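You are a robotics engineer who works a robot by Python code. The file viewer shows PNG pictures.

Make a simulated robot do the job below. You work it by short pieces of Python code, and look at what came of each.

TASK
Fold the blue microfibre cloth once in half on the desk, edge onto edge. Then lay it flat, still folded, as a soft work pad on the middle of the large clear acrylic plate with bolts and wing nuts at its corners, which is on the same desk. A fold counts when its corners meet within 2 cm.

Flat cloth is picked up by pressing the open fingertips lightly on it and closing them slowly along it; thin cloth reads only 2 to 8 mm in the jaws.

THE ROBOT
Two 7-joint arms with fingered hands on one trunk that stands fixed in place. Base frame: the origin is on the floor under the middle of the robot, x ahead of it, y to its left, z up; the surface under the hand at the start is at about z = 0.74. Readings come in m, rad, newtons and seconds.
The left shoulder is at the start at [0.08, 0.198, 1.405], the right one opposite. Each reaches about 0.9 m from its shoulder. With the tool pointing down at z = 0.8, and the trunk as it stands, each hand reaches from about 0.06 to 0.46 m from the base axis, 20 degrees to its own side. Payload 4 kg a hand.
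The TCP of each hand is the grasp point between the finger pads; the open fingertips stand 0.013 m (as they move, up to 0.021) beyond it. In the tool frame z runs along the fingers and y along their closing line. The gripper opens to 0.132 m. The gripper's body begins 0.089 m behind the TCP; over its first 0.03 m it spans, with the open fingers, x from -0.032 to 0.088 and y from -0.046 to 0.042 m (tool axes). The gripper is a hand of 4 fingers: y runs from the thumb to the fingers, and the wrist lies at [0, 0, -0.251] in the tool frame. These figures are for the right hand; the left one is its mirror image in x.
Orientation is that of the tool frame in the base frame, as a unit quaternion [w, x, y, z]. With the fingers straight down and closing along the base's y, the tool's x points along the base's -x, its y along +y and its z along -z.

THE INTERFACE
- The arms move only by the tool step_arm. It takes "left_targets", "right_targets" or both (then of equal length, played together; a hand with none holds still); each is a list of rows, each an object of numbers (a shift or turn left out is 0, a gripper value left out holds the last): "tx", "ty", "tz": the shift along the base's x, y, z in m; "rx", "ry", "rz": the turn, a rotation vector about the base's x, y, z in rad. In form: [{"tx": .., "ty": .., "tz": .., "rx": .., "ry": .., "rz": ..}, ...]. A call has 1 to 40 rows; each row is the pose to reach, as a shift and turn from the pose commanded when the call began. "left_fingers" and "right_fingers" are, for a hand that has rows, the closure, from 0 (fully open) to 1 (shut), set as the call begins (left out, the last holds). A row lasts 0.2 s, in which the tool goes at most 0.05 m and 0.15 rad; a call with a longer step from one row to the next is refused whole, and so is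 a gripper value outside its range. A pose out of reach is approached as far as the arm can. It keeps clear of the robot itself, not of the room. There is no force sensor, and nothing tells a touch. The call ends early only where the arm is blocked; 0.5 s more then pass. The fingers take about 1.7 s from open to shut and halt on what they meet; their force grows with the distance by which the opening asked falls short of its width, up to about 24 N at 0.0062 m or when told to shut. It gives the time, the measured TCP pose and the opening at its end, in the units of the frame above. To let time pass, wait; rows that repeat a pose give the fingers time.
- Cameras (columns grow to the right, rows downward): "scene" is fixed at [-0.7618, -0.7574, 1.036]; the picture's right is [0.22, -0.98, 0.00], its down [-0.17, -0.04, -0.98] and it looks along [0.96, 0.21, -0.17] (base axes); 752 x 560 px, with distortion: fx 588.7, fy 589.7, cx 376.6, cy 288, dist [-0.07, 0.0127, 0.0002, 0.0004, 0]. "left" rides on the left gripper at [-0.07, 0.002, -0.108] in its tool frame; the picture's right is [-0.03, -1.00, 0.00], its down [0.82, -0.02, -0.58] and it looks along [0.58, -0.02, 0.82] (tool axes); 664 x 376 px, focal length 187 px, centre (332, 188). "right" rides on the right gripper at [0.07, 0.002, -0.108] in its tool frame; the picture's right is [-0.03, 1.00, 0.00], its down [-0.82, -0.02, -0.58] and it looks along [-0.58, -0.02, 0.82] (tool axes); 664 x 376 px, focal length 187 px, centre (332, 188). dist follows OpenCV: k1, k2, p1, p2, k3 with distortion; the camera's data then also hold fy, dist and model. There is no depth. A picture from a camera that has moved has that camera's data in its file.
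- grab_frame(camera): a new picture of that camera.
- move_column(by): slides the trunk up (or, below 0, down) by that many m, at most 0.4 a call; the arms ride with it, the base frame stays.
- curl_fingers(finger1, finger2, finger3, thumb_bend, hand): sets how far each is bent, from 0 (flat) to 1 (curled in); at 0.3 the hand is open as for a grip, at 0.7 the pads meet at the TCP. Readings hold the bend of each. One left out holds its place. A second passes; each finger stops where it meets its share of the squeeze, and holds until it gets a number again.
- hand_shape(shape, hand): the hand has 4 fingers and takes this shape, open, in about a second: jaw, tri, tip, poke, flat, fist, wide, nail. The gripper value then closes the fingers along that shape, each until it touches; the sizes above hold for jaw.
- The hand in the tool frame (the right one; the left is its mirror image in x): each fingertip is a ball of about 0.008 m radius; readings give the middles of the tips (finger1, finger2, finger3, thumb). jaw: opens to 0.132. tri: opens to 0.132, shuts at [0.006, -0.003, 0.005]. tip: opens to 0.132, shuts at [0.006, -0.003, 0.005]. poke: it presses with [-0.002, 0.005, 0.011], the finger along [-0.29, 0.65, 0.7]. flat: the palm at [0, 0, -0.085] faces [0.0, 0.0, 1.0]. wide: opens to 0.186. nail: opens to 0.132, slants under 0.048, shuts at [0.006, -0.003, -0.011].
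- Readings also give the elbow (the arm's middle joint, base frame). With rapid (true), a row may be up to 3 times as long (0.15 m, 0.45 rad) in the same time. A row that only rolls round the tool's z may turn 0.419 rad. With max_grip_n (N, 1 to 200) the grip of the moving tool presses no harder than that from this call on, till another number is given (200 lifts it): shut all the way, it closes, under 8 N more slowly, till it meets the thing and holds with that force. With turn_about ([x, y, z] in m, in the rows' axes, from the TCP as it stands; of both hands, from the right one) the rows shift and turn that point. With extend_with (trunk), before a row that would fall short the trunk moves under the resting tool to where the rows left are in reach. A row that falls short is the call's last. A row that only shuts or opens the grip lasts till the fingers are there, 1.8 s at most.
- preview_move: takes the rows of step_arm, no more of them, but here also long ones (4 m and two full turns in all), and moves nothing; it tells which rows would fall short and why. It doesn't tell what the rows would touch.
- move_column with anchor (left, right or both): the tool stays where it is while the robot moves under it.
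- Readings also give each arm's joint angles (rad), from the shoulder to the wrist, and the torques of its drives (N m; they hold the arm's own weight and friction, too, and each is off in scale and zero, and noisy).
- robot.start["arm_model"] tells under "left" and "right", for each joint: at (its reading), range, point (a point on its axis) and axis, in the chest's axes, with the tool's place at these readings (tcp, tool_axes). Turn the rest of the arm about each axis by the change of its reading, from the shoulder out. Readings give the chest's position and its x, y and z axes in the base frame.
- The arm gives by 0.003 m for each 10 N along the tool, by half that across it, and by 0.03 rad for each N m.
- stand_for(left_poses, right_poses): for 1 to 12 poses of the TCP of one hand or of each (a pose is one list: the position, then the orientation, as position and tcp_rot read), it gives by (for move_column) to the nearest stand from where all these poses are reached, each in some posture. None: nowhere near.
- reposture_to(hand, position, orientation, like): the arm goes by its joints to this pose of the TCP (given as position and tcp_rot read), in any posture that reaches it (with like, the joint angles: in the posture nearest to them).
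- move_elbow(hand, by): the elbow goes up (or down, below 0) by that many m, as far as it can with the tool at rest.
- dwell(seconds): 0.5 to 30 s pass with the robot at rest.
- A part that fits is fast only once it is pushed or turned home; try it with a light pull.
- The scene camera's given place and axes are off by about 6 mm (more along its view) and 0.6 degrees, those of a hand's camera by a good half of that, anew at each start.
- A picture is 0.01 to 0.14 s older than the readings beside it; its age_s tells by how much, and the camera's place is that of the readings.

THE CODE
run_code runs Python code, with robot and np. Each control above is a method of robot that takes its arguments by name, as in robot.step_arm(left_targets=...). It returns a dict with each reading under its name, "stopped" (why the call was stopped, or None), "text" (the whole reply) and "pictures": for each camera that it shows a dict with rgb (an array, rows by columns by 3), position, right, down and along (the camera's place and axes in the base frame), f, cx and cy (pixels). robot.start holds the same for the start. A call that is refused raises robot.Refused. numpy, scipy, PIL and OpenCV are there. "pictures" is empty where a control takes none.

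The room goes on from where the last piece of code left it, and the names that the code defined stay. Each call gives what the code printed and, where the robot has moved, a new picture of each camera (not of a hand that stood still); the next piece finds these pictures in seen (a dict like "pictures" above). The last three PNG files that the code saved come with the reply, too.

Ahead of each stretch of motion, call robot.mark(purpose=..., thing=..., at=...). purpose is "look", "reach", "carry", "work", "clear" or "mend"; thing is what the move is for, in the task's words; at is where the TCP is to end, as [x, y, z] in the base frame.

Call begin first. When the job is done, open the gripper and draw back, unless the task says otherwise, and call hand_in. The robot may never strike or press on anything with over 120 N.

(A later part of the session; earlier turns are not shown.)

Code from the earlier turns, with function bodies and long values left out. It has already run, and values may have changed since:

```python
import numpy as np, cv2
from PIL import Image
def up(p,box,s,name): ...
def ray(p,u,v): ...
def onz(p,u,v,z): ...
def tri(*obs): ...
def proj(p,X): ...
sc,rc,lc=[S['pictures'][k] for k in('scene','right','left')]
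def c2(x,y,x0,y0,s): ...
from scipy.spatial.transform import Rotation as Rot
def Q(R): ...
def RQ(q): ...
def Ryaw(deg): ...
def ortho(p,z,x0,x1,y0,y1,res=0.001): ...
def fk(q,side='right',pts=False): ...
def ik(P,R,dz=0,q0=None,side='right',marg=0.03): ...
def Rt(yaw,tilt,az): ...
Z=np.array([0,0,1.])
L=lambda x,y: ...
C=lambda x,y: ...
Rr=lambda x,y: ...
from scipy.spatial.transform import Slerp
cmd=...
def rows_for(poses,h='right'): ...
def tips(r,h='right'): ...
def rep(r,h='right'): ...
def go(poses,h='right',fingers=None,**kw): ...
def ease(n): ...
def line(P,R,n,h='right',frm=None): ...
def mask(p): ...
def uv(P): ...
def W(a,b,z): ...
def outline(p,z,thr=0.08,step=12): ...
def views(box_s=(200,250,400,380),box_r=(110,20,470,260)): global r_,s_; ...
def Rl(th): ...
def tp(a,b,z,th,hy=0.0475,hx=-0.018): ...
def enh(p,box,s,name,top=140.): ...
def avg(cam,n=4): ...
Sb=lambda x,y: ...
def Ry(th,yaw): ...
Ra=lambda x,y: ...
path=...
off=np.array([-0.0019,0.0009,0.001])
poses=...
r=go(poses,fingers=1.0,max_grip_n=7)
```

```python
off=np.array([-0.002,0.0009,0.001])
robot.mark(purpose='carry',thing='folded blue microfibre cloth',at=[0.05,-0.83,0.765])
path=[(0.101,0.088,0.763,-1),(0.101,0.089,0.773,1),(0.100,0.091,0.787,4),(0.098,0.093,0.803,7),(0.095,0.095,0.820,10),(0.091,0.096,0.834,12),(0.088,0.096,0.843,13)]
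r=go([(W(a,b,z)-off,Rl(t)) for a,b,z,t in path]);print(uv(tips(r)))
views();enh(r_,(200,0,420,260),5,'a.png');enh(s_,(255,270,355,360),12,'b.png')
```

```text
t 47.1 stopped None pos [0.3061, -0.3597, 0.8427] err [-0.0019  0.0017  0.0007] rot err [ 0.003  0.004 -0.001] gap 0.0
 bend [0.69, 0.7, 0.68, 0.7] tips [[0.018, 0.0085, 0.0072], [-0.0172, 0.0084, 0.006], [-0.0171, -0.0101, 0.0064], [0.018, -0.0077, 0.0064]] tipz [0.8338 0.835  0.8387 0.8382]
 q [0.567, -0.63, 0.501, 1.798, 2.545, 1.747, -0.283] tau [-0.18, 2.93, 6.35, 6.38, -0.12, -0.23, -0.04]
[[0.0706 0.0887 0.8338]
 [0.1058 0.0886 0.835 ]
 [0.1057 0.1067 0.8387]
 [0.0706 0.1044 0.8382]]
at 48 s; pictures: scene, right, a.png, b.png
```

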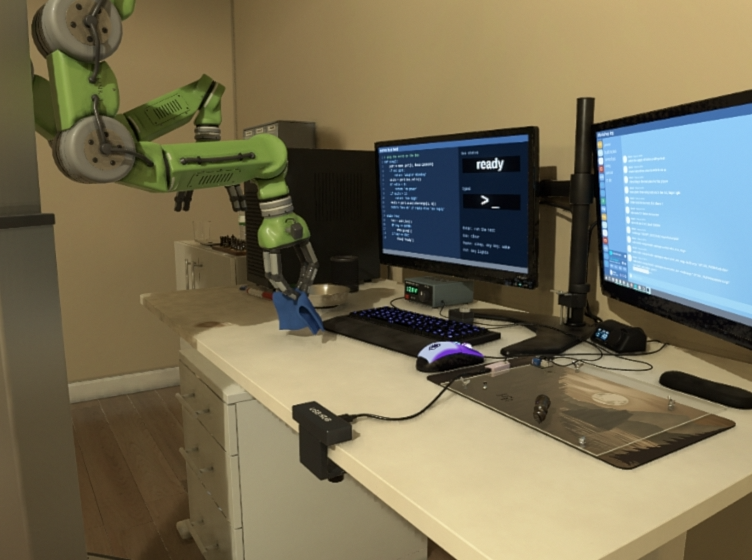

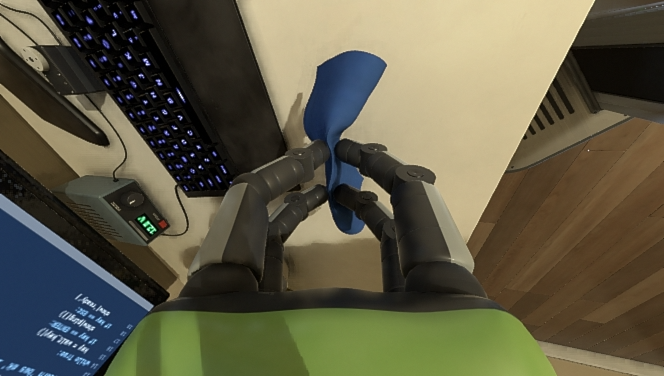

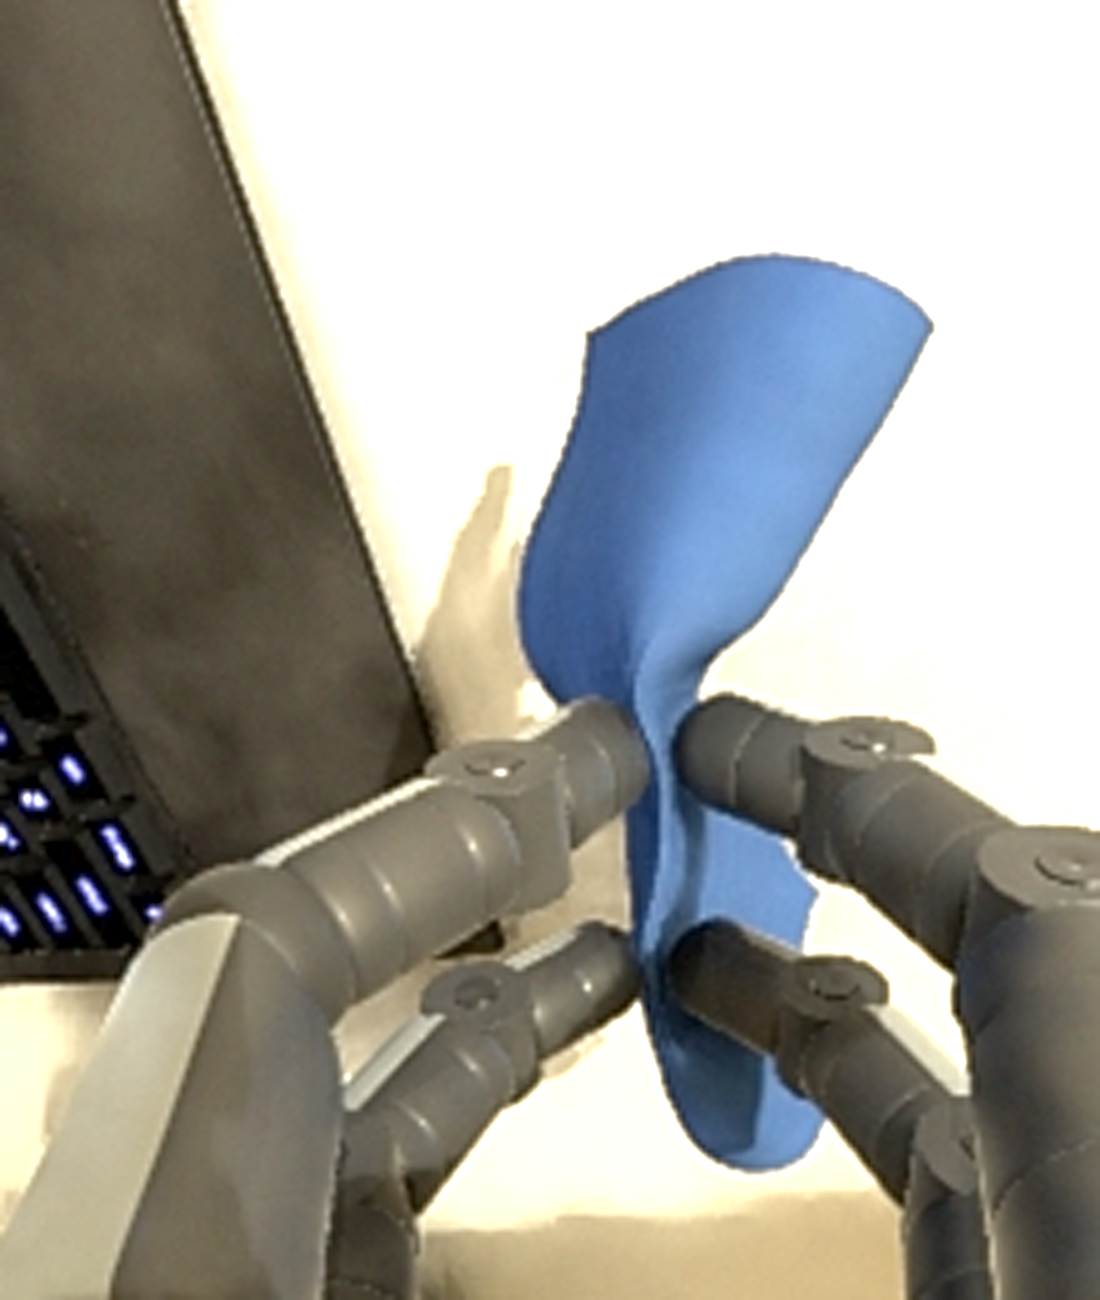

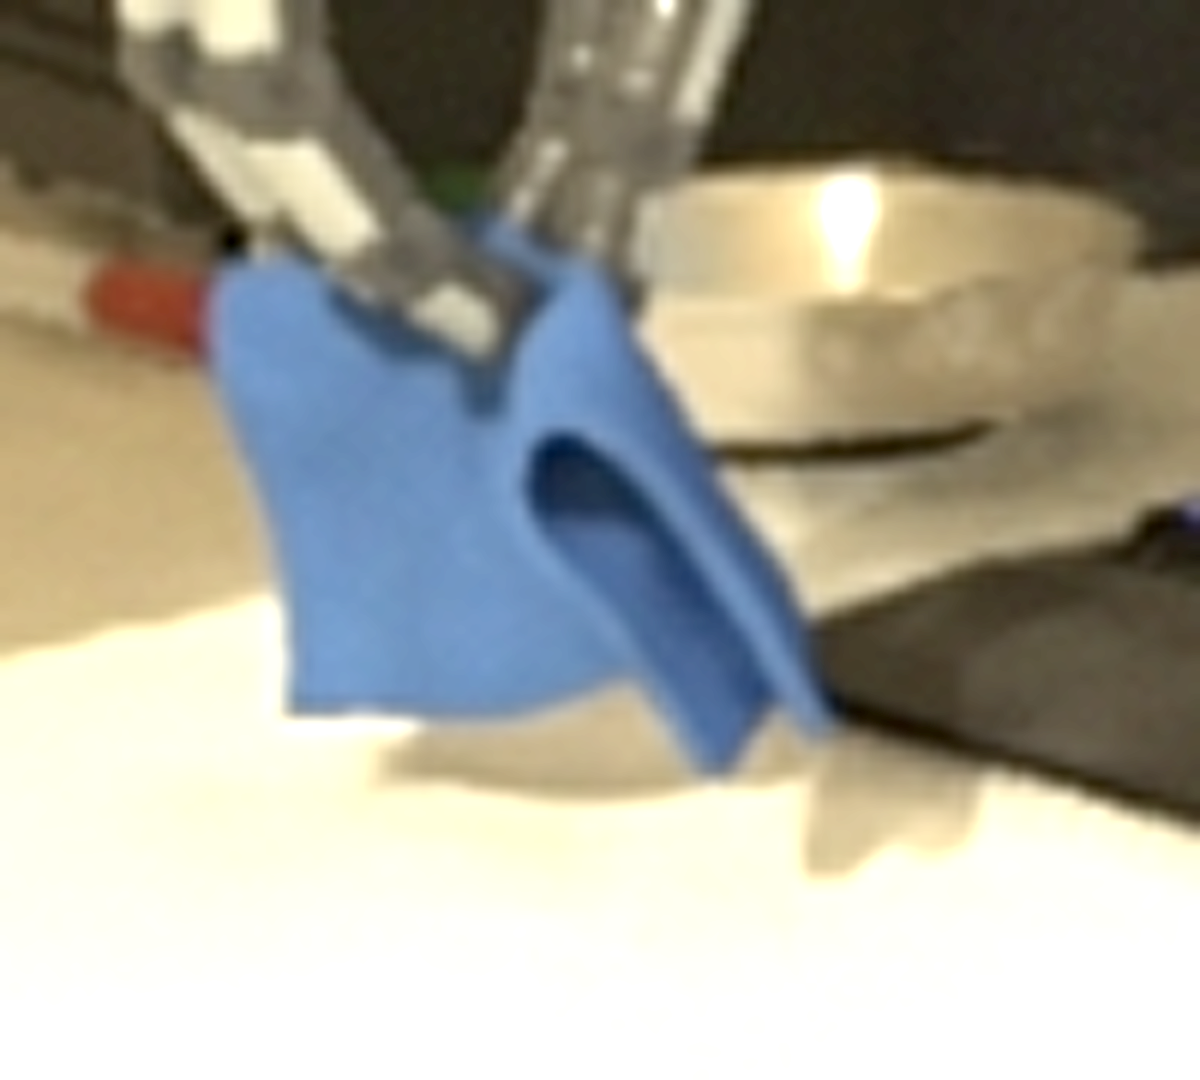

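```python
def Rp(th,psi): return Ry(th,psi-43)
q0=np.array(r['right_joint angles'])
for P,th,psi in (([0.16,-0.62,0.90],18,28),([0.13,-0.70,0.90],20,22),([0.11,-0.76,0.90],22,20),([0.075,-0.88,0.86],25,15),([0.06,-0.835,0.768],35,15),([0.06,-0.835,0.768],15,15),([0.05,-0.835,0.768],30,30)):
    print(P,th,psi,[(dz,round(float(e),3),q.round(1).tolist()) for dz in(0,-0.18) for q,e in[ik(P,Rp(th,psi),dz,q0)]])
print('monitor',onz(sc,603,293,0.81),onz(sc,752,350,0.81))
```

```text
[0.16, -0.62, 0.9] 18 28 [(0, 0.0, [1.4, -0.2, 0.6, 1.5, 2.7, 1.9, -0.9]), (-0.18, 0.0, [1.4, -0.4, 1.3, 1.3, 2.3, 2.4, -1.2])]
[0.13, -0.7, 0.9] 20 22 [(0, 0.0, [1.5, 0.0, 0.5, 1.3, 2.7, 1.7, -0.9]), (-0.18, 0.0, [1.5, -0.0, 1.0, 1.2, 2.4, 2.4, -1.2])]
[0.11, -0.76, 0.9] 22 20 [(0, 0.0, [1.6, 0.2, 0.4, 1.1, 2.8, 1.6, -0.8]), (-0.18, 0.0, [1.6, 0.2, 0.7, 1.2, 2.5, 2.2, -1.1])]
[0.075, -0.88, 0.86] 25 15 [(0, 0.031, [1.6, 0.9, -0.2, 0.6, 2.8, 1.0, -0.5]), (-0.18, 0.0, [1.6, 0.8, 0.2, 0.8, 2.8, 1.7, -0.8])]
[0.06, -0.835, 0.768] 35 15 [(0, 0.043, [1.6, 1.0, -0.3, 0.1, 2.8, 0.2, 0.0]), (-0.18, 0.017, [1.6, 0.6, -0.2, 1.4, 2.8, 1.5, -0.7])]
[0.06, -0.835, 0.768] 15 15 [(0, 0.047, [1.6, 0.9, -0.2, 0.4, 2.8, 0.9, -0.4]), (-0.18, 0.0, [1.6, 0.8, 0.2, 0.7, 2.7, 1.7, -0.8])]
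[0.05, -0.835, 0.768] 30 30 [(0, 0.069, [1.6, 0.8, -0.2, 0.5, 2.8, 0.7, -0.5]), (-0.18, 0.026, [1.7, 0.7, -0.2, 1.2, 2.8, 1.7, -1.1])]
monitor [ 0.535  -0.9619  0.81  ] [ 0.1145 -1.104   0.81  ]
at 48 s; pictures: none, as the robot has not moved
```

```python
Cp=np.array([0.0645,-0.863,0])
def Wp(a,b,z,psi):
    c,s=np.cos(np.radians(psi)),np.sin(np.radians(psi));return Cp+a*np.array([c,s,0])+b*np.array([s,-c,0])+z*Z
qs=np.array([1.6,0.8,0.2,0.7,2.7,1.7,-0.8])
for psi in(10,25,43):
  for dz in(-0.2,-0.26):
    print(psi,dz,[(th,[round(float(ik(Wp(0,b,z,psi),Rp(th,psi),dz,qs,marg=0.01)[1]),3) for b,z in((0.02,0.85),(-0.025,0.768))]) for th in(12,20,28)])
```

```text
10 -0.2 [(12, [0.0, 0.0]), (20, [0.0, 0.0]), (28, [0.0, 0.0])]
10 -0.26 [(12, [0.0, 0.0]), (20, [0.0, 0.0]), (28, [0.0, 0.0])]
25 -0.2 [(12, [0.0, 0.0]), (20, [0.0, 0.0]), (28, [0.0, 0.009])]
25 -0.26 [(12, [0.0, 0.0]), (20, [0.0, 0.0]), (28, [0.0, 0.0])]
43 -0.2 [(12, [0.003, 0.0]), (20, [0.0, 0.006]), (28, [0.014, 0.026])]
43 -0.26 [(12, [0.0, 0.0]), (20, [0.0, 0.0]), (28, [0.001, 0.01])]
at 48 s; pictures: none, as the robot has not moved
```

```python
P0,R0=cmd['right'];P1=np.array([0.112,-0.745,0.90]);R1=Rp(20,21)
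sl=Slerp([0,1],Rot.concatenate([R0,R1]));poses=[]
n=15
for k in range(1,n+1):
    t=k/n;s=0.3*t+0.7*(3*t*t-2*t**3)
    P=P0+(P1-P0)*s;w=min(1,t/0.45);P[2]=P0[2]+(P1[2]-P0[2])*(1-(1-w)**2)
    poses.append((P,sl(min(s,1))))
pv=robot.preview_move(right_targets=rows_for(poses))['text'];print(pv)
if pv.startswith('every'):
    robot.mark(purpose='carry',thing='folded blue microfibre cloth',at=[0.06,-0.835,0.768])
    r=go(poses)
    views();up(r_,(100,0,600,300),2.6,'a.png');up(s_,(380,240,752,500),3.5,'b.png')
```

```text
every row is in reach
right fingertips at the last pose, as now bent (base frame): [[0.091, -0.745, 0.891], [0.125, -0.733, 0.892], [0.131, -0.749, 0.898], [0.097, -0.76, 0.897]]
t 51.3 stopped None pos [0.1089, -0.7437, 0.8991] err [-0.0031  0.0013 -0.0009] rot err [-0.002 -0.001  0.001] gap 0.0
 bend [0.69, 0.7, 0.68, 0.7] tips [[0.0185, 0.0097, 0.006], [-0.0172, 0.0084, 0.006], [-0.0171, -0.0101, 0.0064], [0.017, -0.0079, 0.0073]] tipz [0.8901 0.8906 0.8966 0.895 ]
 q [1.578, 0.169, 0.459, 1.115, 2.756, 1.696, -0.89] tau [-0.51, 13.3, 11.14, 7.08, 0.14, -0.38, 0.07]
at 52 s; pictures: scene, right, a.png, b.png
```

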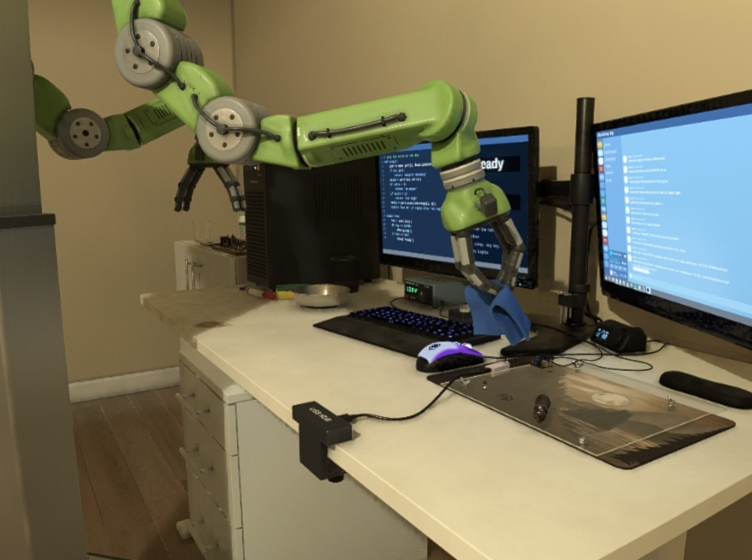

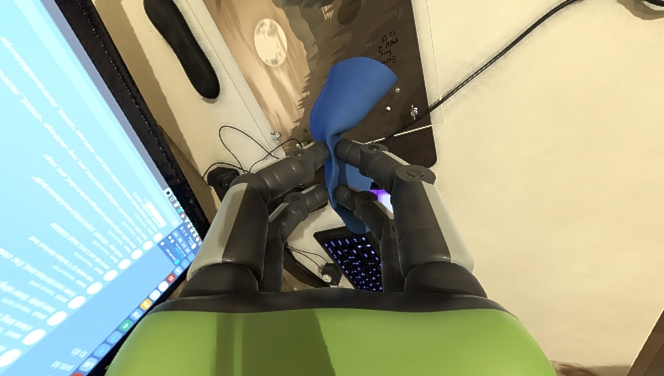

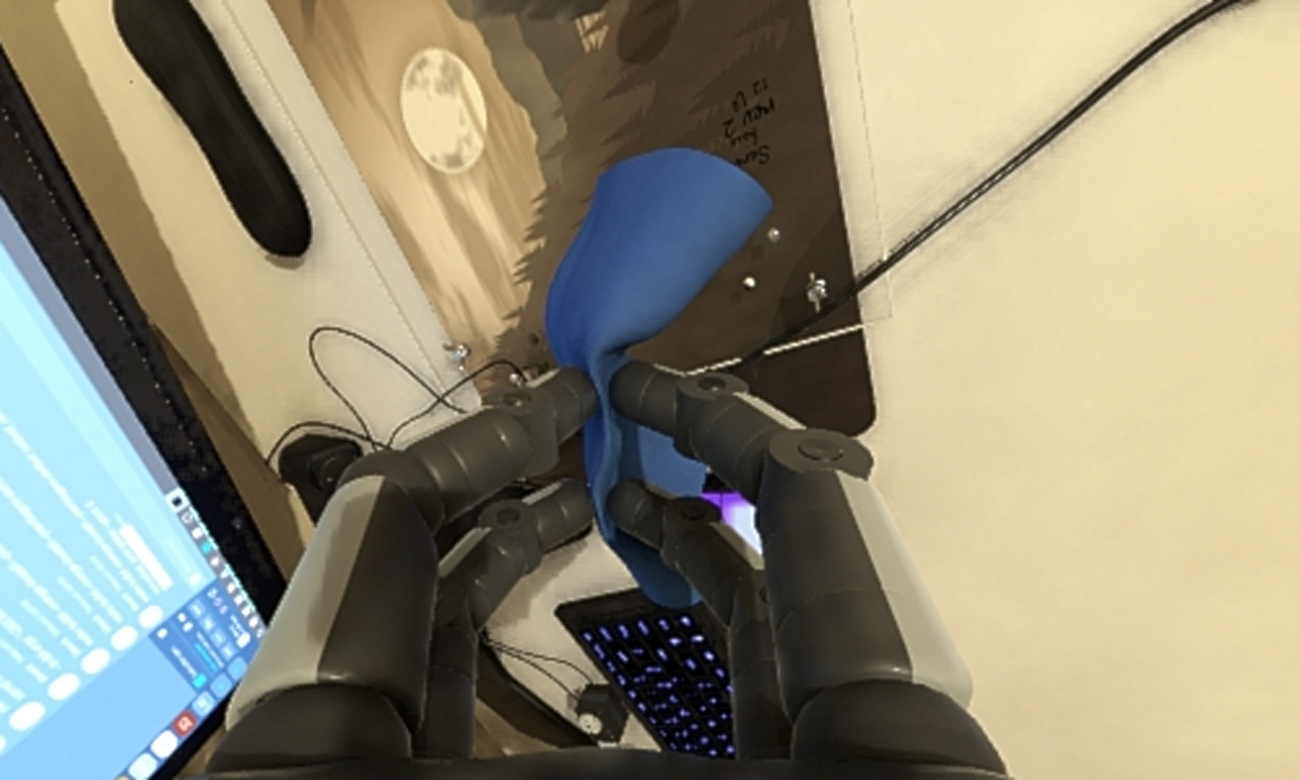

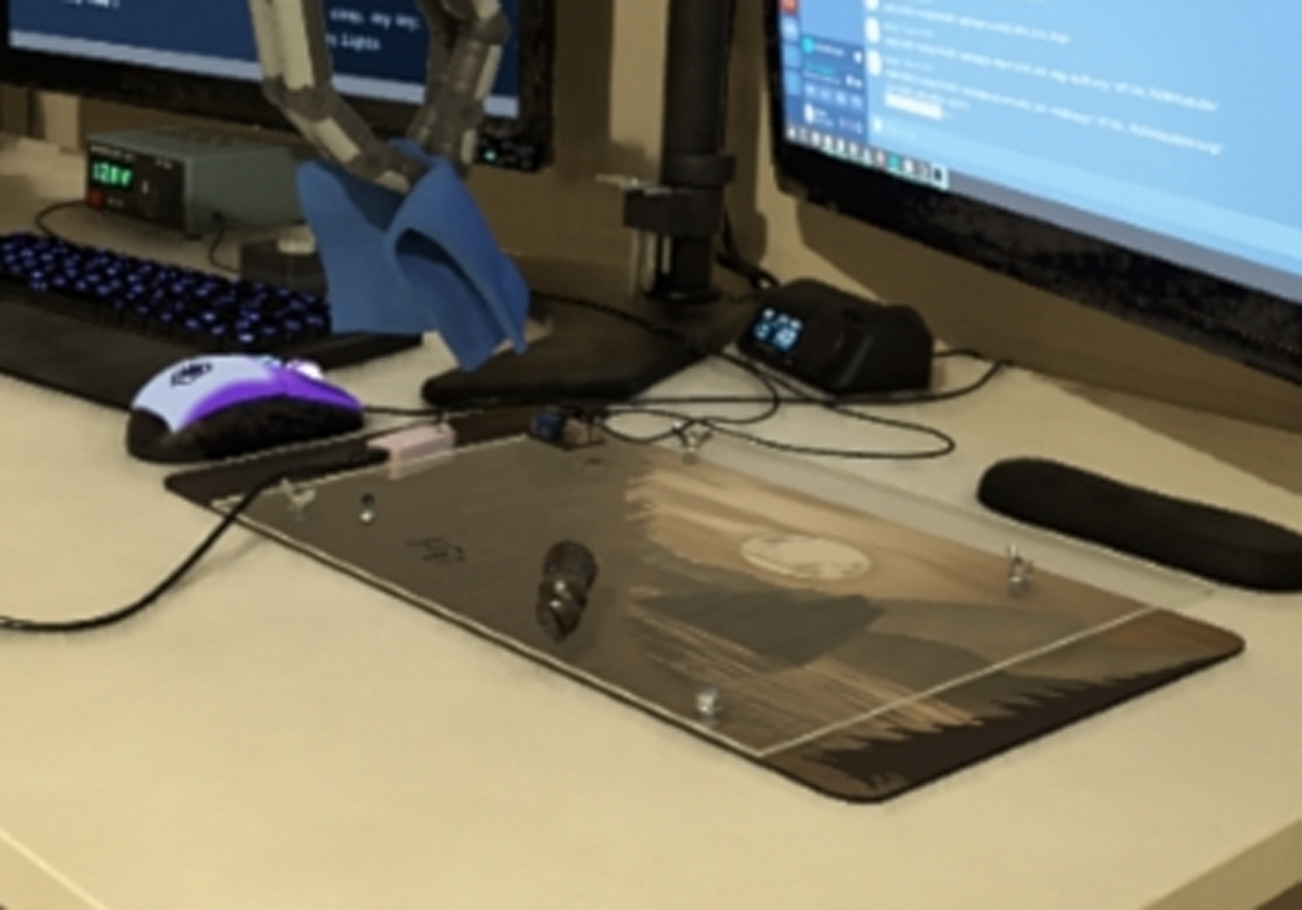

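```python
Ra=lambda x,y:c2(x,y,100,0,2.6);Sb2=lambda x,y:c2(x,y,380,240,3.5)
for n,a,b in (('p1',(890,316),(212,503)),('w1',(817,292),(297,497)),('w4',(459,352),(692,440)),('moon',(444,110),(805,556)),('objend',(645,45),(570,552))):
    print(n,tri((r_,*Ra(*a)),(s_,*Sb2(*b))))
for a in((635,65),(615,40),(680,20)):print(onz(r_,*Ra(*a),0.758))
rW=r_
robot.mark(purpose='carry',thing='folded blue microfibre cloth',at=[0.06,-0.835,0.768])
r=robot.move_column(by=-0.2,anchor='both');rep(r);print(r['text'])
```

```text
p1 (array([ 0.076 , -0.6677,  0.7443]), [0.0003, 0.0003])
w1 (array([ 0.079 , -0.7027,  0.7486]), [0.0003, 0.0003])
w4 (array([ 0.1978, -0.8764,  0.748 ]), [0.0005, 0.0005])
moon (array([ 0.0792, -0.909 ,  0.7373]), [0.0006, 0.0006])
objend (array([ 0.0254, -0.8123,  0.752 ]), [0.0003, 0.0003])
[ 0.0321 -0.8117  0.758 ]
[ 0.0277 -0.8223  0.758 ]
[ 0.015  -0.7997  0.758 ]
t 54.5 stopped None pos [0.1096, -0.7437, 0.9005] err [-0.0024  0.0013  0.0005] rot err [-0.002 -0.001  0.001] gap 0.0
 bend [0.69, 0.7, 0.68, 0.7] tips [[0.0185, 0.0097, 0.006], [-0.0172, 0.0084, 0.006], [-0.0171, -0.0101, 0.0064], [0.017, -0.0079, 0.0073]] tipz [0.8915 0.892  0.898  0.8964]
 q [1.578, 0.229, 0.342, 1.257, 2.704, 1.81, -0.93] tau [-0.17, 13.86, 10.46, 6.66, 0.13, -0.28, 0.02]
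time: 54.5
left_position: [0.507, -0.076, 0.9964]
left_tcp_rot: [-0.001, 0.0, 1.0, 0.001]
left_finger_gap: 0.1321
left_shape: jaw
left_bend: [0.3, 0.3, 0.3, 0.3]
left_fingertips: [[-0.0182, 0.0741, 0.0048], [0.0183, 0.0738, 0.0054], [0.0187, -0.0734, 0.005], [-0.018, -0.0739, 0.0044]]
left_joint angles: [-0.567, 0.463, 0.314, 1.288, 1.826, 2.883, -2.32]
left_joint torques: [0.08, 15.74, 10.71, 7.2, 0.02, -0.3, 0.07]
left_elbow: [0.2623, 0.0796, 1.1372]
right_position: [0.1096, -0.7437, 0.9005]
right_tcp_rot: [0.032, -0.18, 0.968, -0.172]
right_finger_gap: 0.0
right_shape: jaw
right_bend: [0.69, 0.7, 0.68, 0.7]
right_fingertips: [[0.0185, 0.0097, 0.006], [-0.0172, 0.0084, 0.006], [-0.0171, -0.0101, 0.0064], [0.017, -0.0079, 0.0073]]
right_joint angles: [1.578, 0.229, 0.342, 1.257, 2.704, 1.81, -0.93]
right_joint torques: [-0.17, 13.86, 10.46, 6.66, 0.13, -0.28, 0.02]
right_elbow: [0.0792, -0.3602, 1.0971]
right hand out of reach, approached as far as the arm can: row 1
trunk travel left (down, up): [-0.791, 0.049]
chest position: [0.0013, -0.0027, 1.3815]
chest axes: [[1.0, 0.0, -0.0014], [0.0, 1.0, 0.0022], [0.0014, -0.0022, 1.0]]
at 55 s; pictures: scene
```

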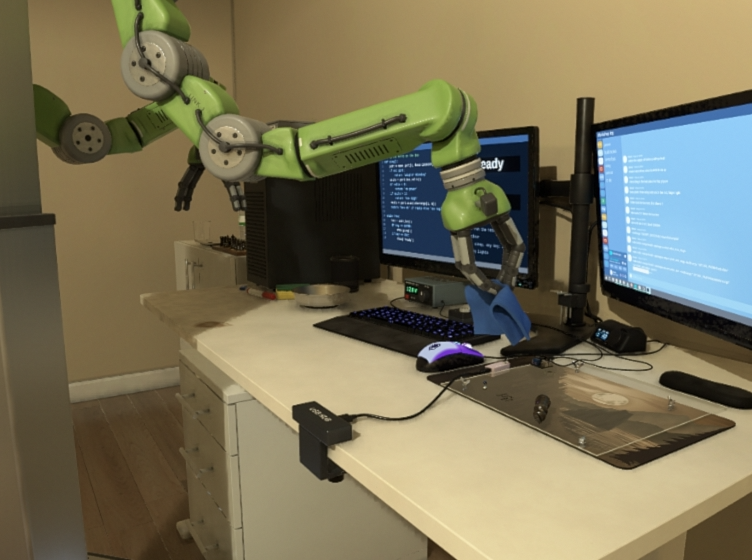

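```python
ims=[]
for p in (lc,rc,sc):
    im=ortho(p,0.737,0.3,0.9,-0.4,0.2,0.0014).copy()
    f=lambda x,y:(int((0.2-y)/0.0014),int((0.9-x)/0.0014))
    cv2.rectangle(im,f(0.507+0.088,-0.076+0.082),f(0.507-0.035,-0.076-0.082),(255,0,0),1);ims.append(im)
Image.fromarray(np.hstack(ims)).save('a.png')
print('bowl',tri((sc,321,291),(rc,367,255)),'pc foot',onz(sc,275,291,0.735),onz(sc,250,283,0.735),'marker',onz(sc,260,293,0.742))
```

```text
bowl (array([ 0.6177, -0.3039,  0.7728]), [0.003, 0.003]) pc foot [ 0.7928 -0.1114  0.735 ] [0.9061 0.0181 0.735 ] marker [ 0.7187 -0.0978  0.742 ]
at 55 s; pictures: a.png
```

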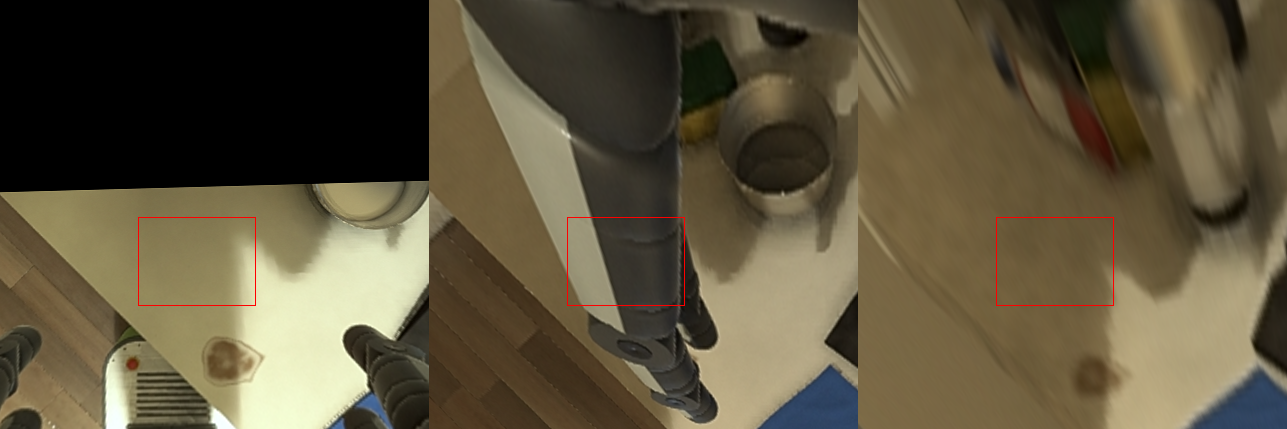

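```python
r=robot.move_column(by=-0.18,anchor='right');rep(r);print(r['text'])
views();enh(r_,(200,0,420,260),5,'a.png');enh(s_,(440,260,560,370),10,'b.png')
```

```text
t 58.2 stopped None pos [0.1089, -0.7444, 0.9009] err [-0.0031  0.0006  0.0009] rot err [-0.004 -0.001  0.001] gap 0.0
 bend [0.69, 0.7, 0.68, 0.7] tips [[0.0185, 0.0097, 0.006], [-0.0172, 0.0084, 0.006], [-0.0171, -0.0101, 0.0064], [0.017, -0.0079, 0.0073]] tipz [0.8919 0.8924 0.8984 0.8968]
 q [1.58, 0.284, 0.644, 1.323, 2.311, 2.477, -1.276] tau [-0.11, 14.81, 10.74, 5.84, 0.14, -0.26, 0.06]
time: 58.2
left_position: [0.507, -0.0746, 0.8172]
left_tcp_rot: [-0.001, 0.0, 1.0, 0.001]
left_finger_gap: 0.1321
left_shape: jaw
left_bend: [0.3, 0.3, 0.3, 0.3]
left_fingertips: [[-0.0182, 0.0741, 0.0048], [0.0183, 0.0738, 0.0054], [0.0187, -0.0734, 0.005], [-0.018, -0.0739, 0.0044]]
left_joint angles: [-0.567, 0.511, 0.195, 1.358, 1.824, 2.885, -2.321]
left_joint torques: [0.53, 15.47, 11.02, 6.66, 0.12, -0.36, 0.09]
left_elbow: [0.2654, 0.0801, 0.9582]
right_position: [0.1089, -0.7444, 0.9009]
right_tcp_rot: [0.032, -0.18, 0.968, -0.173]
right_finger_gap: 0.0
right_shape: jaw
right_bend: [0.69, 0.7, 0.68, 0.7]
right_fingertips: [[0.0185, 0.0097, 0.006], [-0.0172, 0.0084, 0.006], [-0.0171, -0.0101, 0.0064], [0.017, -0.0079, 0.0073]]
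right_joint angles: [1.58, 0.284, 0.644, 1.323, 2.311, 2.477, -1.276]
right_joint torques: [-0.11, 14.81, 10.74, 5.84, 0.14, -0.26, 0.06]
right_elbow: [0.0808, -0.3979, 0.9726]
trunk travel left (down, up): [-0.611, 0.229]
chest position: [0.0014, -0.0043, 1.2071]
chest axes: [[1.0, 0.0, -0.0014], [0.0, 1.0, 0.0022], [0.0014, -0.0022, 1.0]]
at 59 s; pictures: scene, left, a.png, b.png
```

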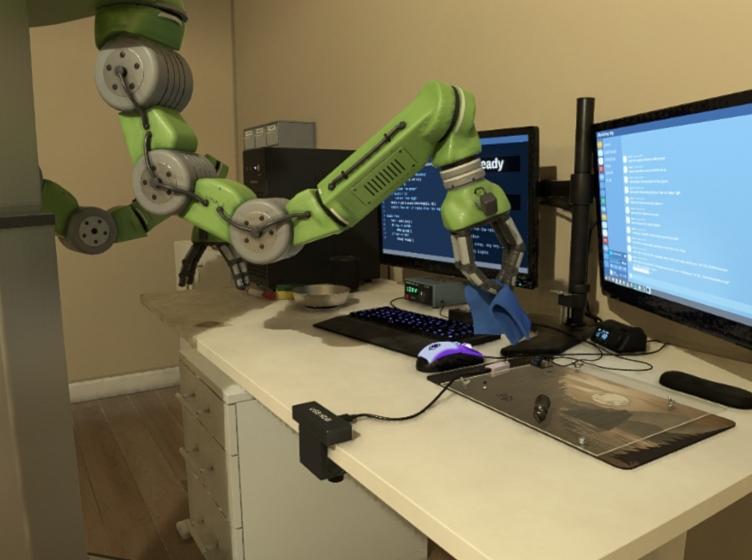

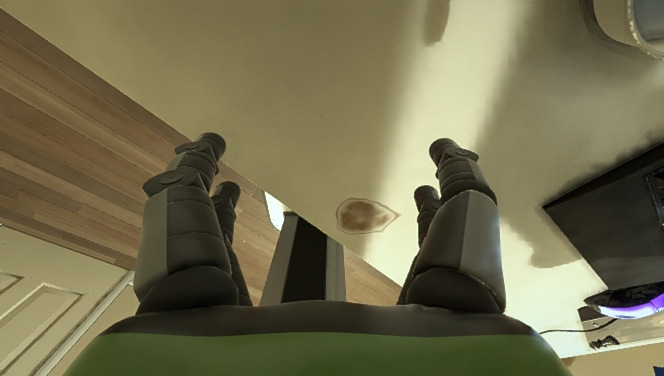

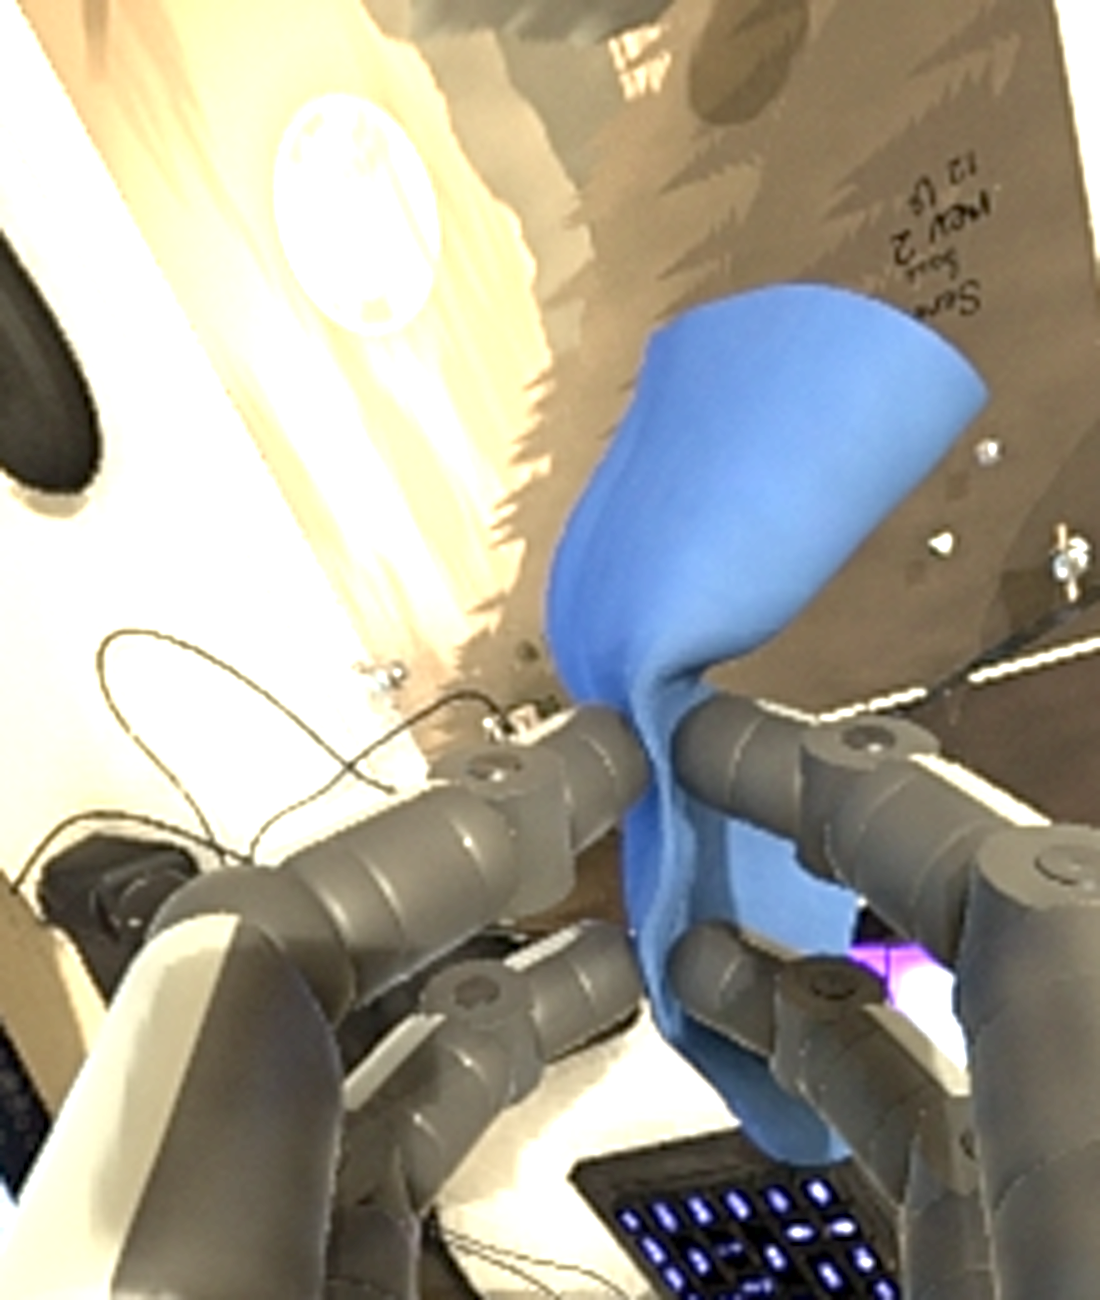

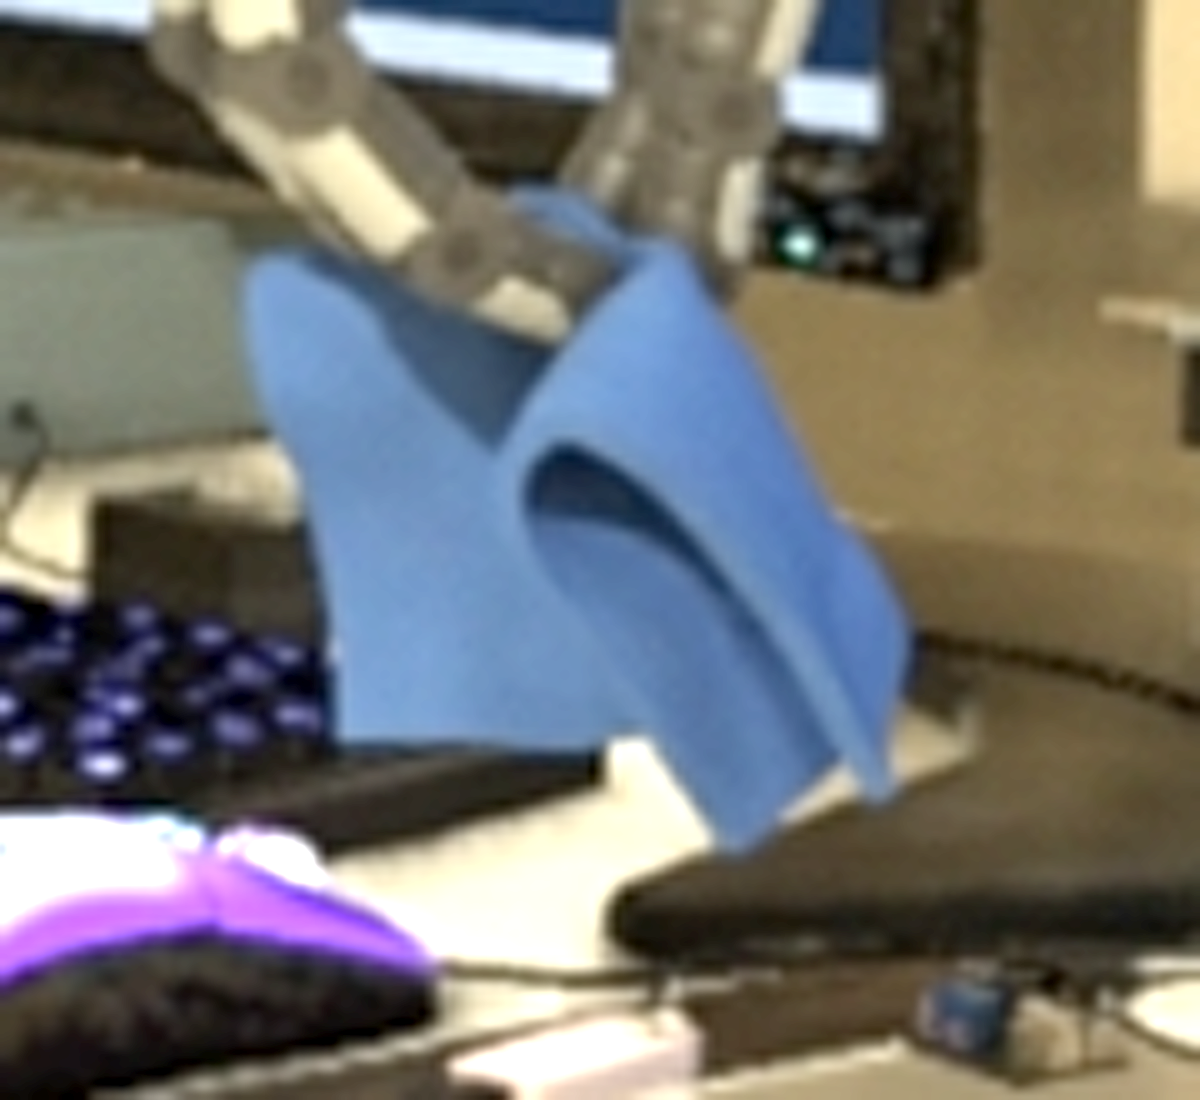

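```python
Ra=lambda x,y:c2(x,y,200,0,5);Sb=lambda x,y:c2(x,y,440,260,10)
print('C',tri((r_,*Ra(857,905)),(s_,*Sb(338,745))),'A',tri((r_,*Ra(652,333)),(s_,*Sb(880,800))),'foldA',tri((r_,*Ra(988,395)),(s_,*Sb(505,480))))
Cp=np.array([0.0648,-0.8627,0])
off=np.array([-0.003,0.0008,0.0])
poses=line(Wp(0.005,0.036,0.853,15)-off,Rp(27,15),8)
pv=robot.preview_move(right_targets=rows_for(poses))['text'];print(pv)
if pv.startswith('every'):
    robot.mark(purpose='carry',thing='folded blue microfibre cloth',at=[float(x) for x in Wp(0.005,-0.026,0.77,15)])
    r=go(poses)
    views();up(r_,(150,0,600,300),2.8,'a.png');enh(s_,(490,280,660,450),7,'b.png',200.)
```

```text
C (array([ 0.1598, -0.7089,  0.8012]), [0.0007, 0.0007]) A (array([ 0.0615, -0.7912,  0.8227]), [0.001, 0.001]) foldA (array([ 0.0443, -0.7361,  0.8692]), [0.0012, 0.0012])
every row is in reach
right fingertips at the last pose, as now bent (base frame): [[0.06, -0.895, 0.845], [0.095, -0.887, 0.845], [0.099, -0.902, 0.854], [0.065, -0.91, 0.852]]
t 61.3 stopped None pos [0.0785, -0.8955, 0.8539] err [-0.0034  0.0015  0.0009] rot err [-0.001 -0.    -0.004] gap 0.0
 bend [0.69, 0.7, 0.68, 0.7] tips [[0.0185, 0.0097, 0.006], [-0.0172, 0.0084, 0.006], [-0.0171, -0.0101, 0.0064], [0.017, -0.0079, 0.0073]] tipz [0.8441 0.8447 0.8528 0.851 ]
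 q [1.625, 0.817, 0.159, 0.878, 2.779, 1.677, -0.813] tau [-0.2, 19.21, 11.86, 6.8, 0.03, -0.33, 0.03]
at 62 s; pictures: scene, right, a.png, b.png
```

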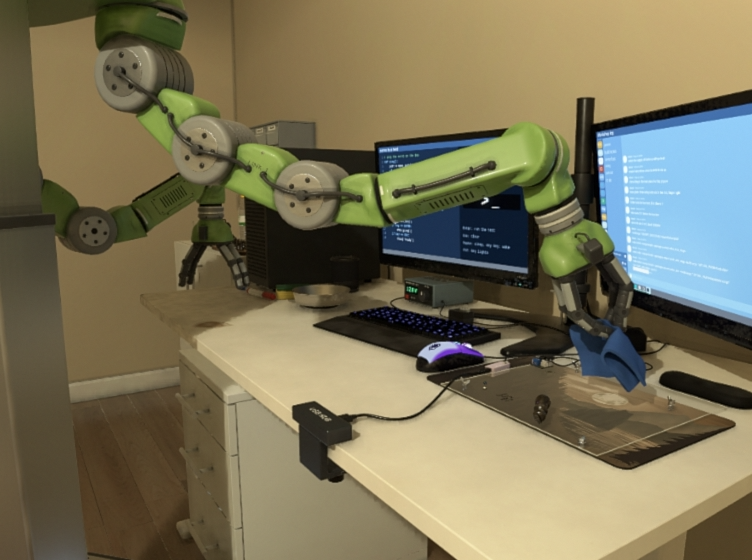

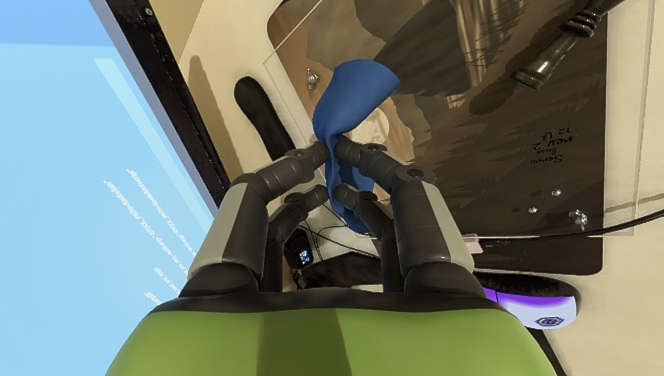

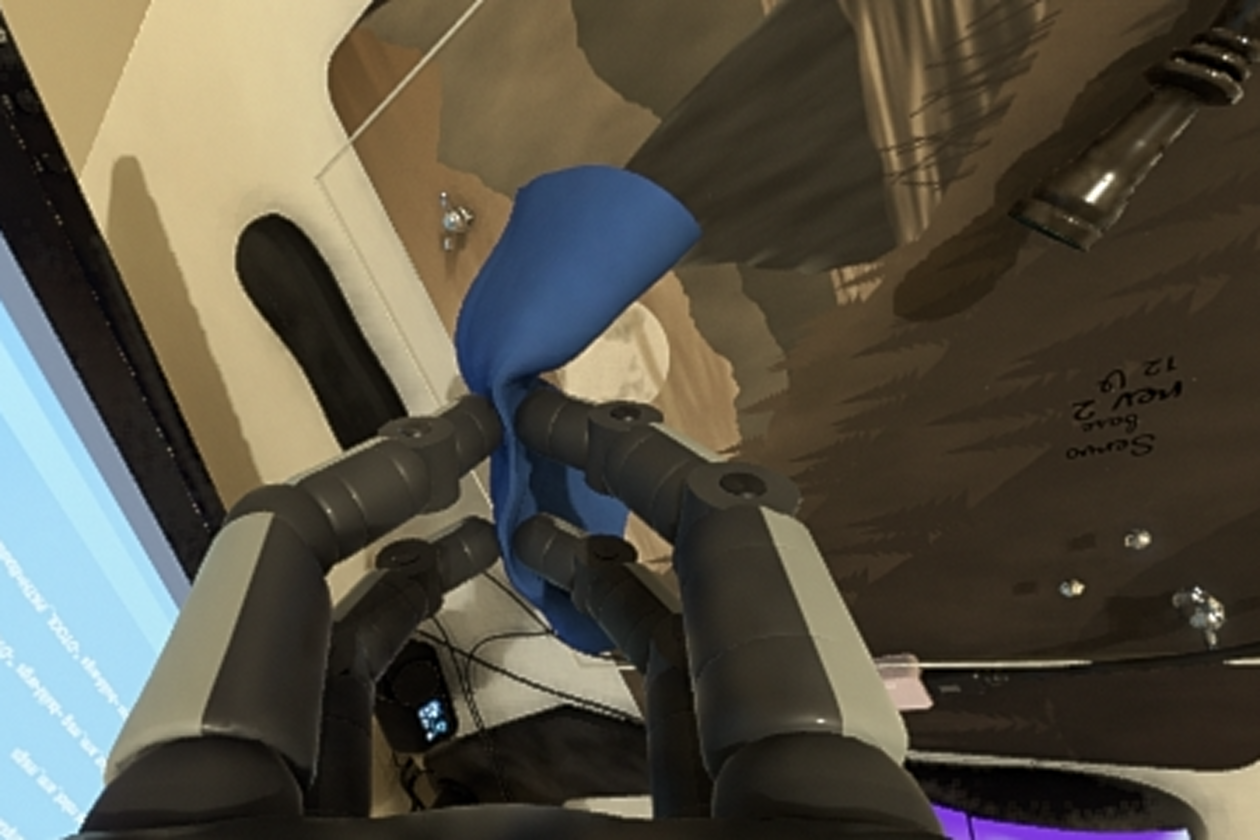

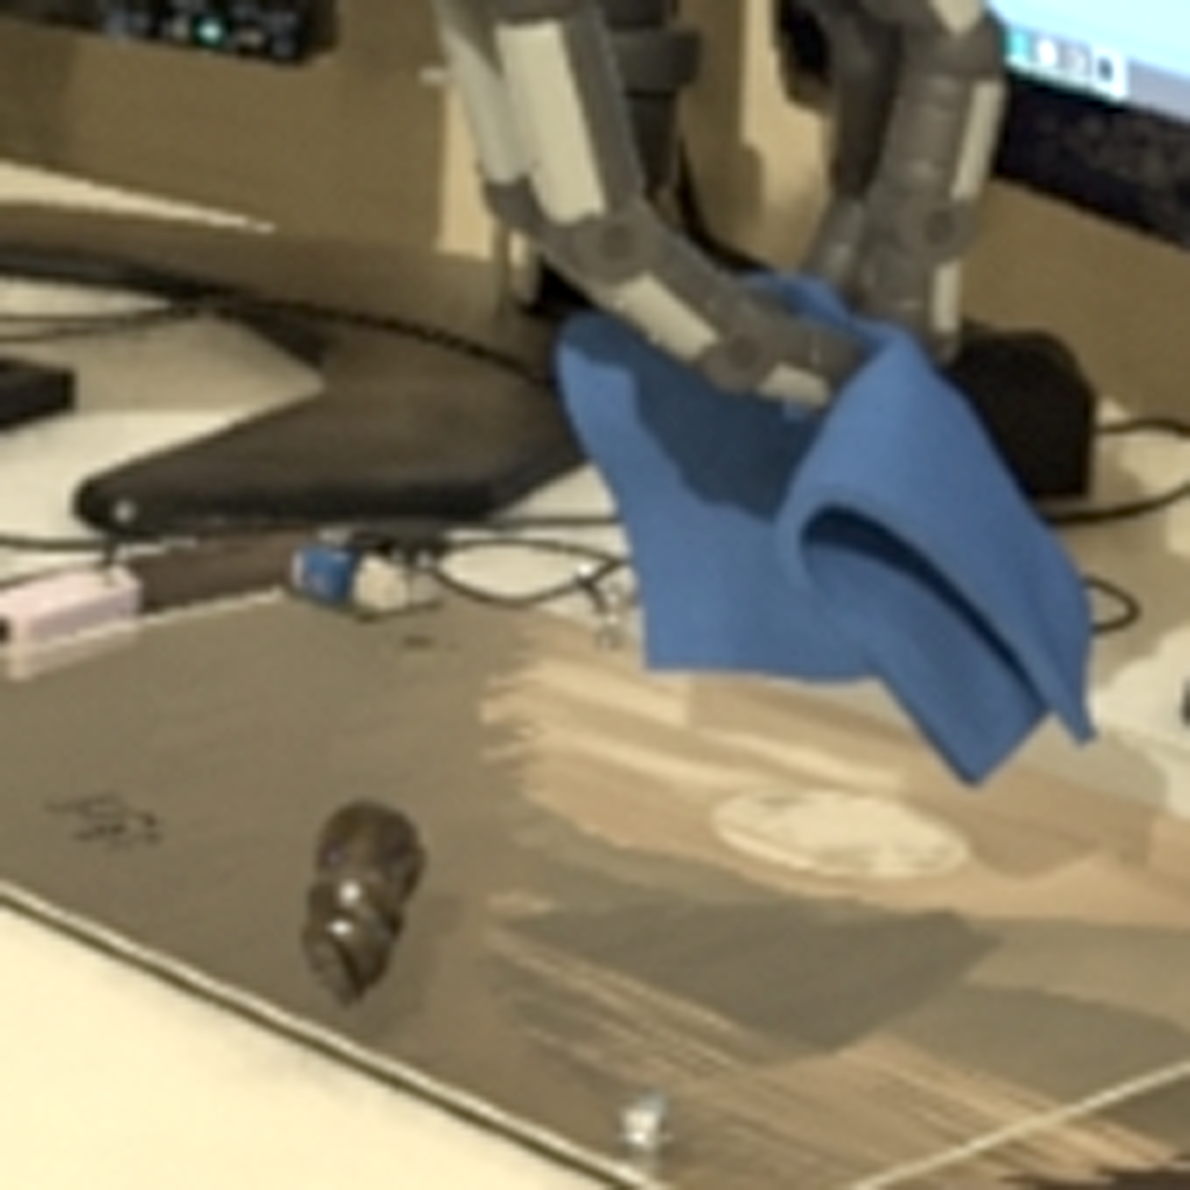

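```python
def uvp(P,psi=15):
    c,s=np.cos(np.radians(psi)),np.sin(np.radians(psi));d=np.array(P)-Cp
    return np.array([d@[c,s,0],d@[s,-c,0],np.array(P)[...,2]]).T.round(4)
Ra=lambda x,y:c2(x,y,150,0,2.8);Sb=lambda x,y:c2(x,y,490,280,7)
for n,a,b in (('base',(1055,222),(372,845)),('collar',(1195,78),(355,915)),('p3',(317,177),None),('w3',(455,218),None),('A',(518,190),(1090,742)),('foldA',(700,235),(785,530)),('C',(628,515),(648,668))):
    if b: X,e=tri((r_,*Ra(*a)),(s_,*Sb(*b)));print(n,X,uvp(X),e)
    else: print(n,onz(r_,*Ra(*a),0.746))
for a in((1010,215),(1087,250)):print('base rim',uvp(onz(r_,*Ra(*a),0.756)))
print(uvp(tips(r)),uvp(r['right_position']))
off=np.array([-0.003,0.0012,0.0005])
path=[(0.031,0.847,27),(0.023,0.840,27),(0.013,0.832,27),(0.002,0.823,27),(-0.008,0.813,26),(-0.016,0.803,24),(-0.021,0.794,22),(-0.023,0.785,20),(-0.023,0.778,18),(-0.023,0.773,17)]
poses=[(Wp(0.006,a,z,15)-off,Rp(t,15)) for a,z,t in path]
print(robot.preview_move(right_targets=rows_for(poses))['text'])
```

```text
base [ 0.0002 -0.8112  0.7571] [-0.049  -0.0665  0.7571] [0.0001, 0.0001]
collar [-0.0281 -0.8067  0.754 ] [-0.0752 -0.0781  0.754 ] [0.0003, 0.0003]
p3 [ 0.0531 -1.0524  0.746 ]
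w3 [ 0.0492 -0.9831  0.746 ]
A [ 0.0277 -0.9439  0.777 ] [-0.0569  0.0689  0.777 ] [0.0001, 0.0001]
foldA [ 0.0172 -0.8828  0.8178] [-0.0512  0.0071  0.8178] [0.0013, 0.0013]
C [ 0.1361 -0.8751  0.7522] [0.0657 0.0305 0.7522] [0.0019, 0.0019]
base rim [-0.0502 -0.0576  0.756 ]
base rim [-0.0431 -0.0755  0.756 ]
[[-0.0137  0.0292  0.8441]
 [ 0.022   0.0305  0.8447]
 [ 0.0218  0.0472  0.8528]
 [-0.0123  0.0455  0.851 ]] [0.0047 0.0352 0.8539]
every row is in reach
right fingertips at the last pose, as now bent (base frame): [[0.045, -0.837, 0.765], [0.081, -0.829, 0.766], [0.085, -0.845, 0.771], [0.051, -0.853, 0.77]]
at 62 s; pictures: scene
```

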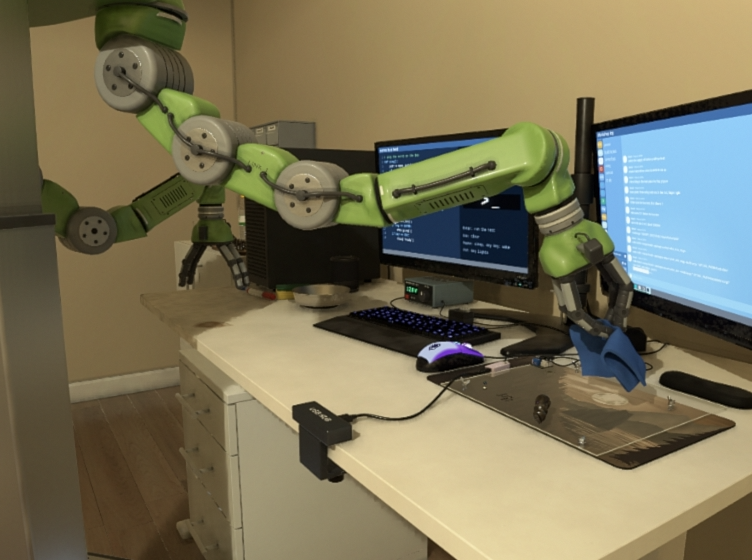

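```python
path=[(0.034,0.848,27),(0.027,0.844,27),(0.016,0.841,27),(0.005,0.836,27),(-0.005,0.829,27),(-0.012,0.820,26),(-0.016,0.810,25),(-0.017,0.801,24)]
poses=[(Wp(0.006,a,z,15)-off,Rp(t,15)) for a,z,t in path]
pv=robot.preview_move(right_targets=rows_for(poses))['text'];print(pv)
if pv.startswith('every'):
    robot.mark(purpose='carry',thing='folded blue microfibre cloth',at=[float(x) for x in Wp(0.006,-0.02,0.772,15)])
    r=go(poses);print(uvp(tips(r)))
    views();up(r_,(150,0,600,300),2.8,'a.png');enh(s_,(500,310,660,440),8,'b.png',200.)
```

```text
every row is in reach
right fingertips at the last pose, as now bent (base frame): [[0.047, -0.844, 0.793], [0.082, -0.835, 0.793], [0.087, -0.851, 0.801], [0.052, -0.859, 0.799]]
t 64.3 stopped None pos [0.065, -0.8444, 0.8012] err [-0.0042  0.0015  0.0007] rot err [0.002 0.001 0.003] gap 0.0
 bend [0.69, 0.7, 0.68, 0.7] tips [[0.0185, 0.0097, 0.006], [-0.0172, 0.0084, 0.006], [-0.0171, -0.0101, 0.0064], [0.017, -0.0079, 0.0073]] tipz [0.7918 0.7923 0.7994 0.7977]
 q [1.649, 0.609, 0.215, 1.028, 2.74, 1.752, -0.871] tau [-0.4, 18.33, 11.53, 6.66, 0.08, -0.3, 0.02]
[[-0.0136 -0.024   0.7918]
 [ 0.0221 -0.0229  0.7923]
 [ 0.0221 -0.0058  0.7994]
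 [-0.012  -0.0074  0.7977]]
at 65 s; pictures: scene, right, a.png, b.png
```

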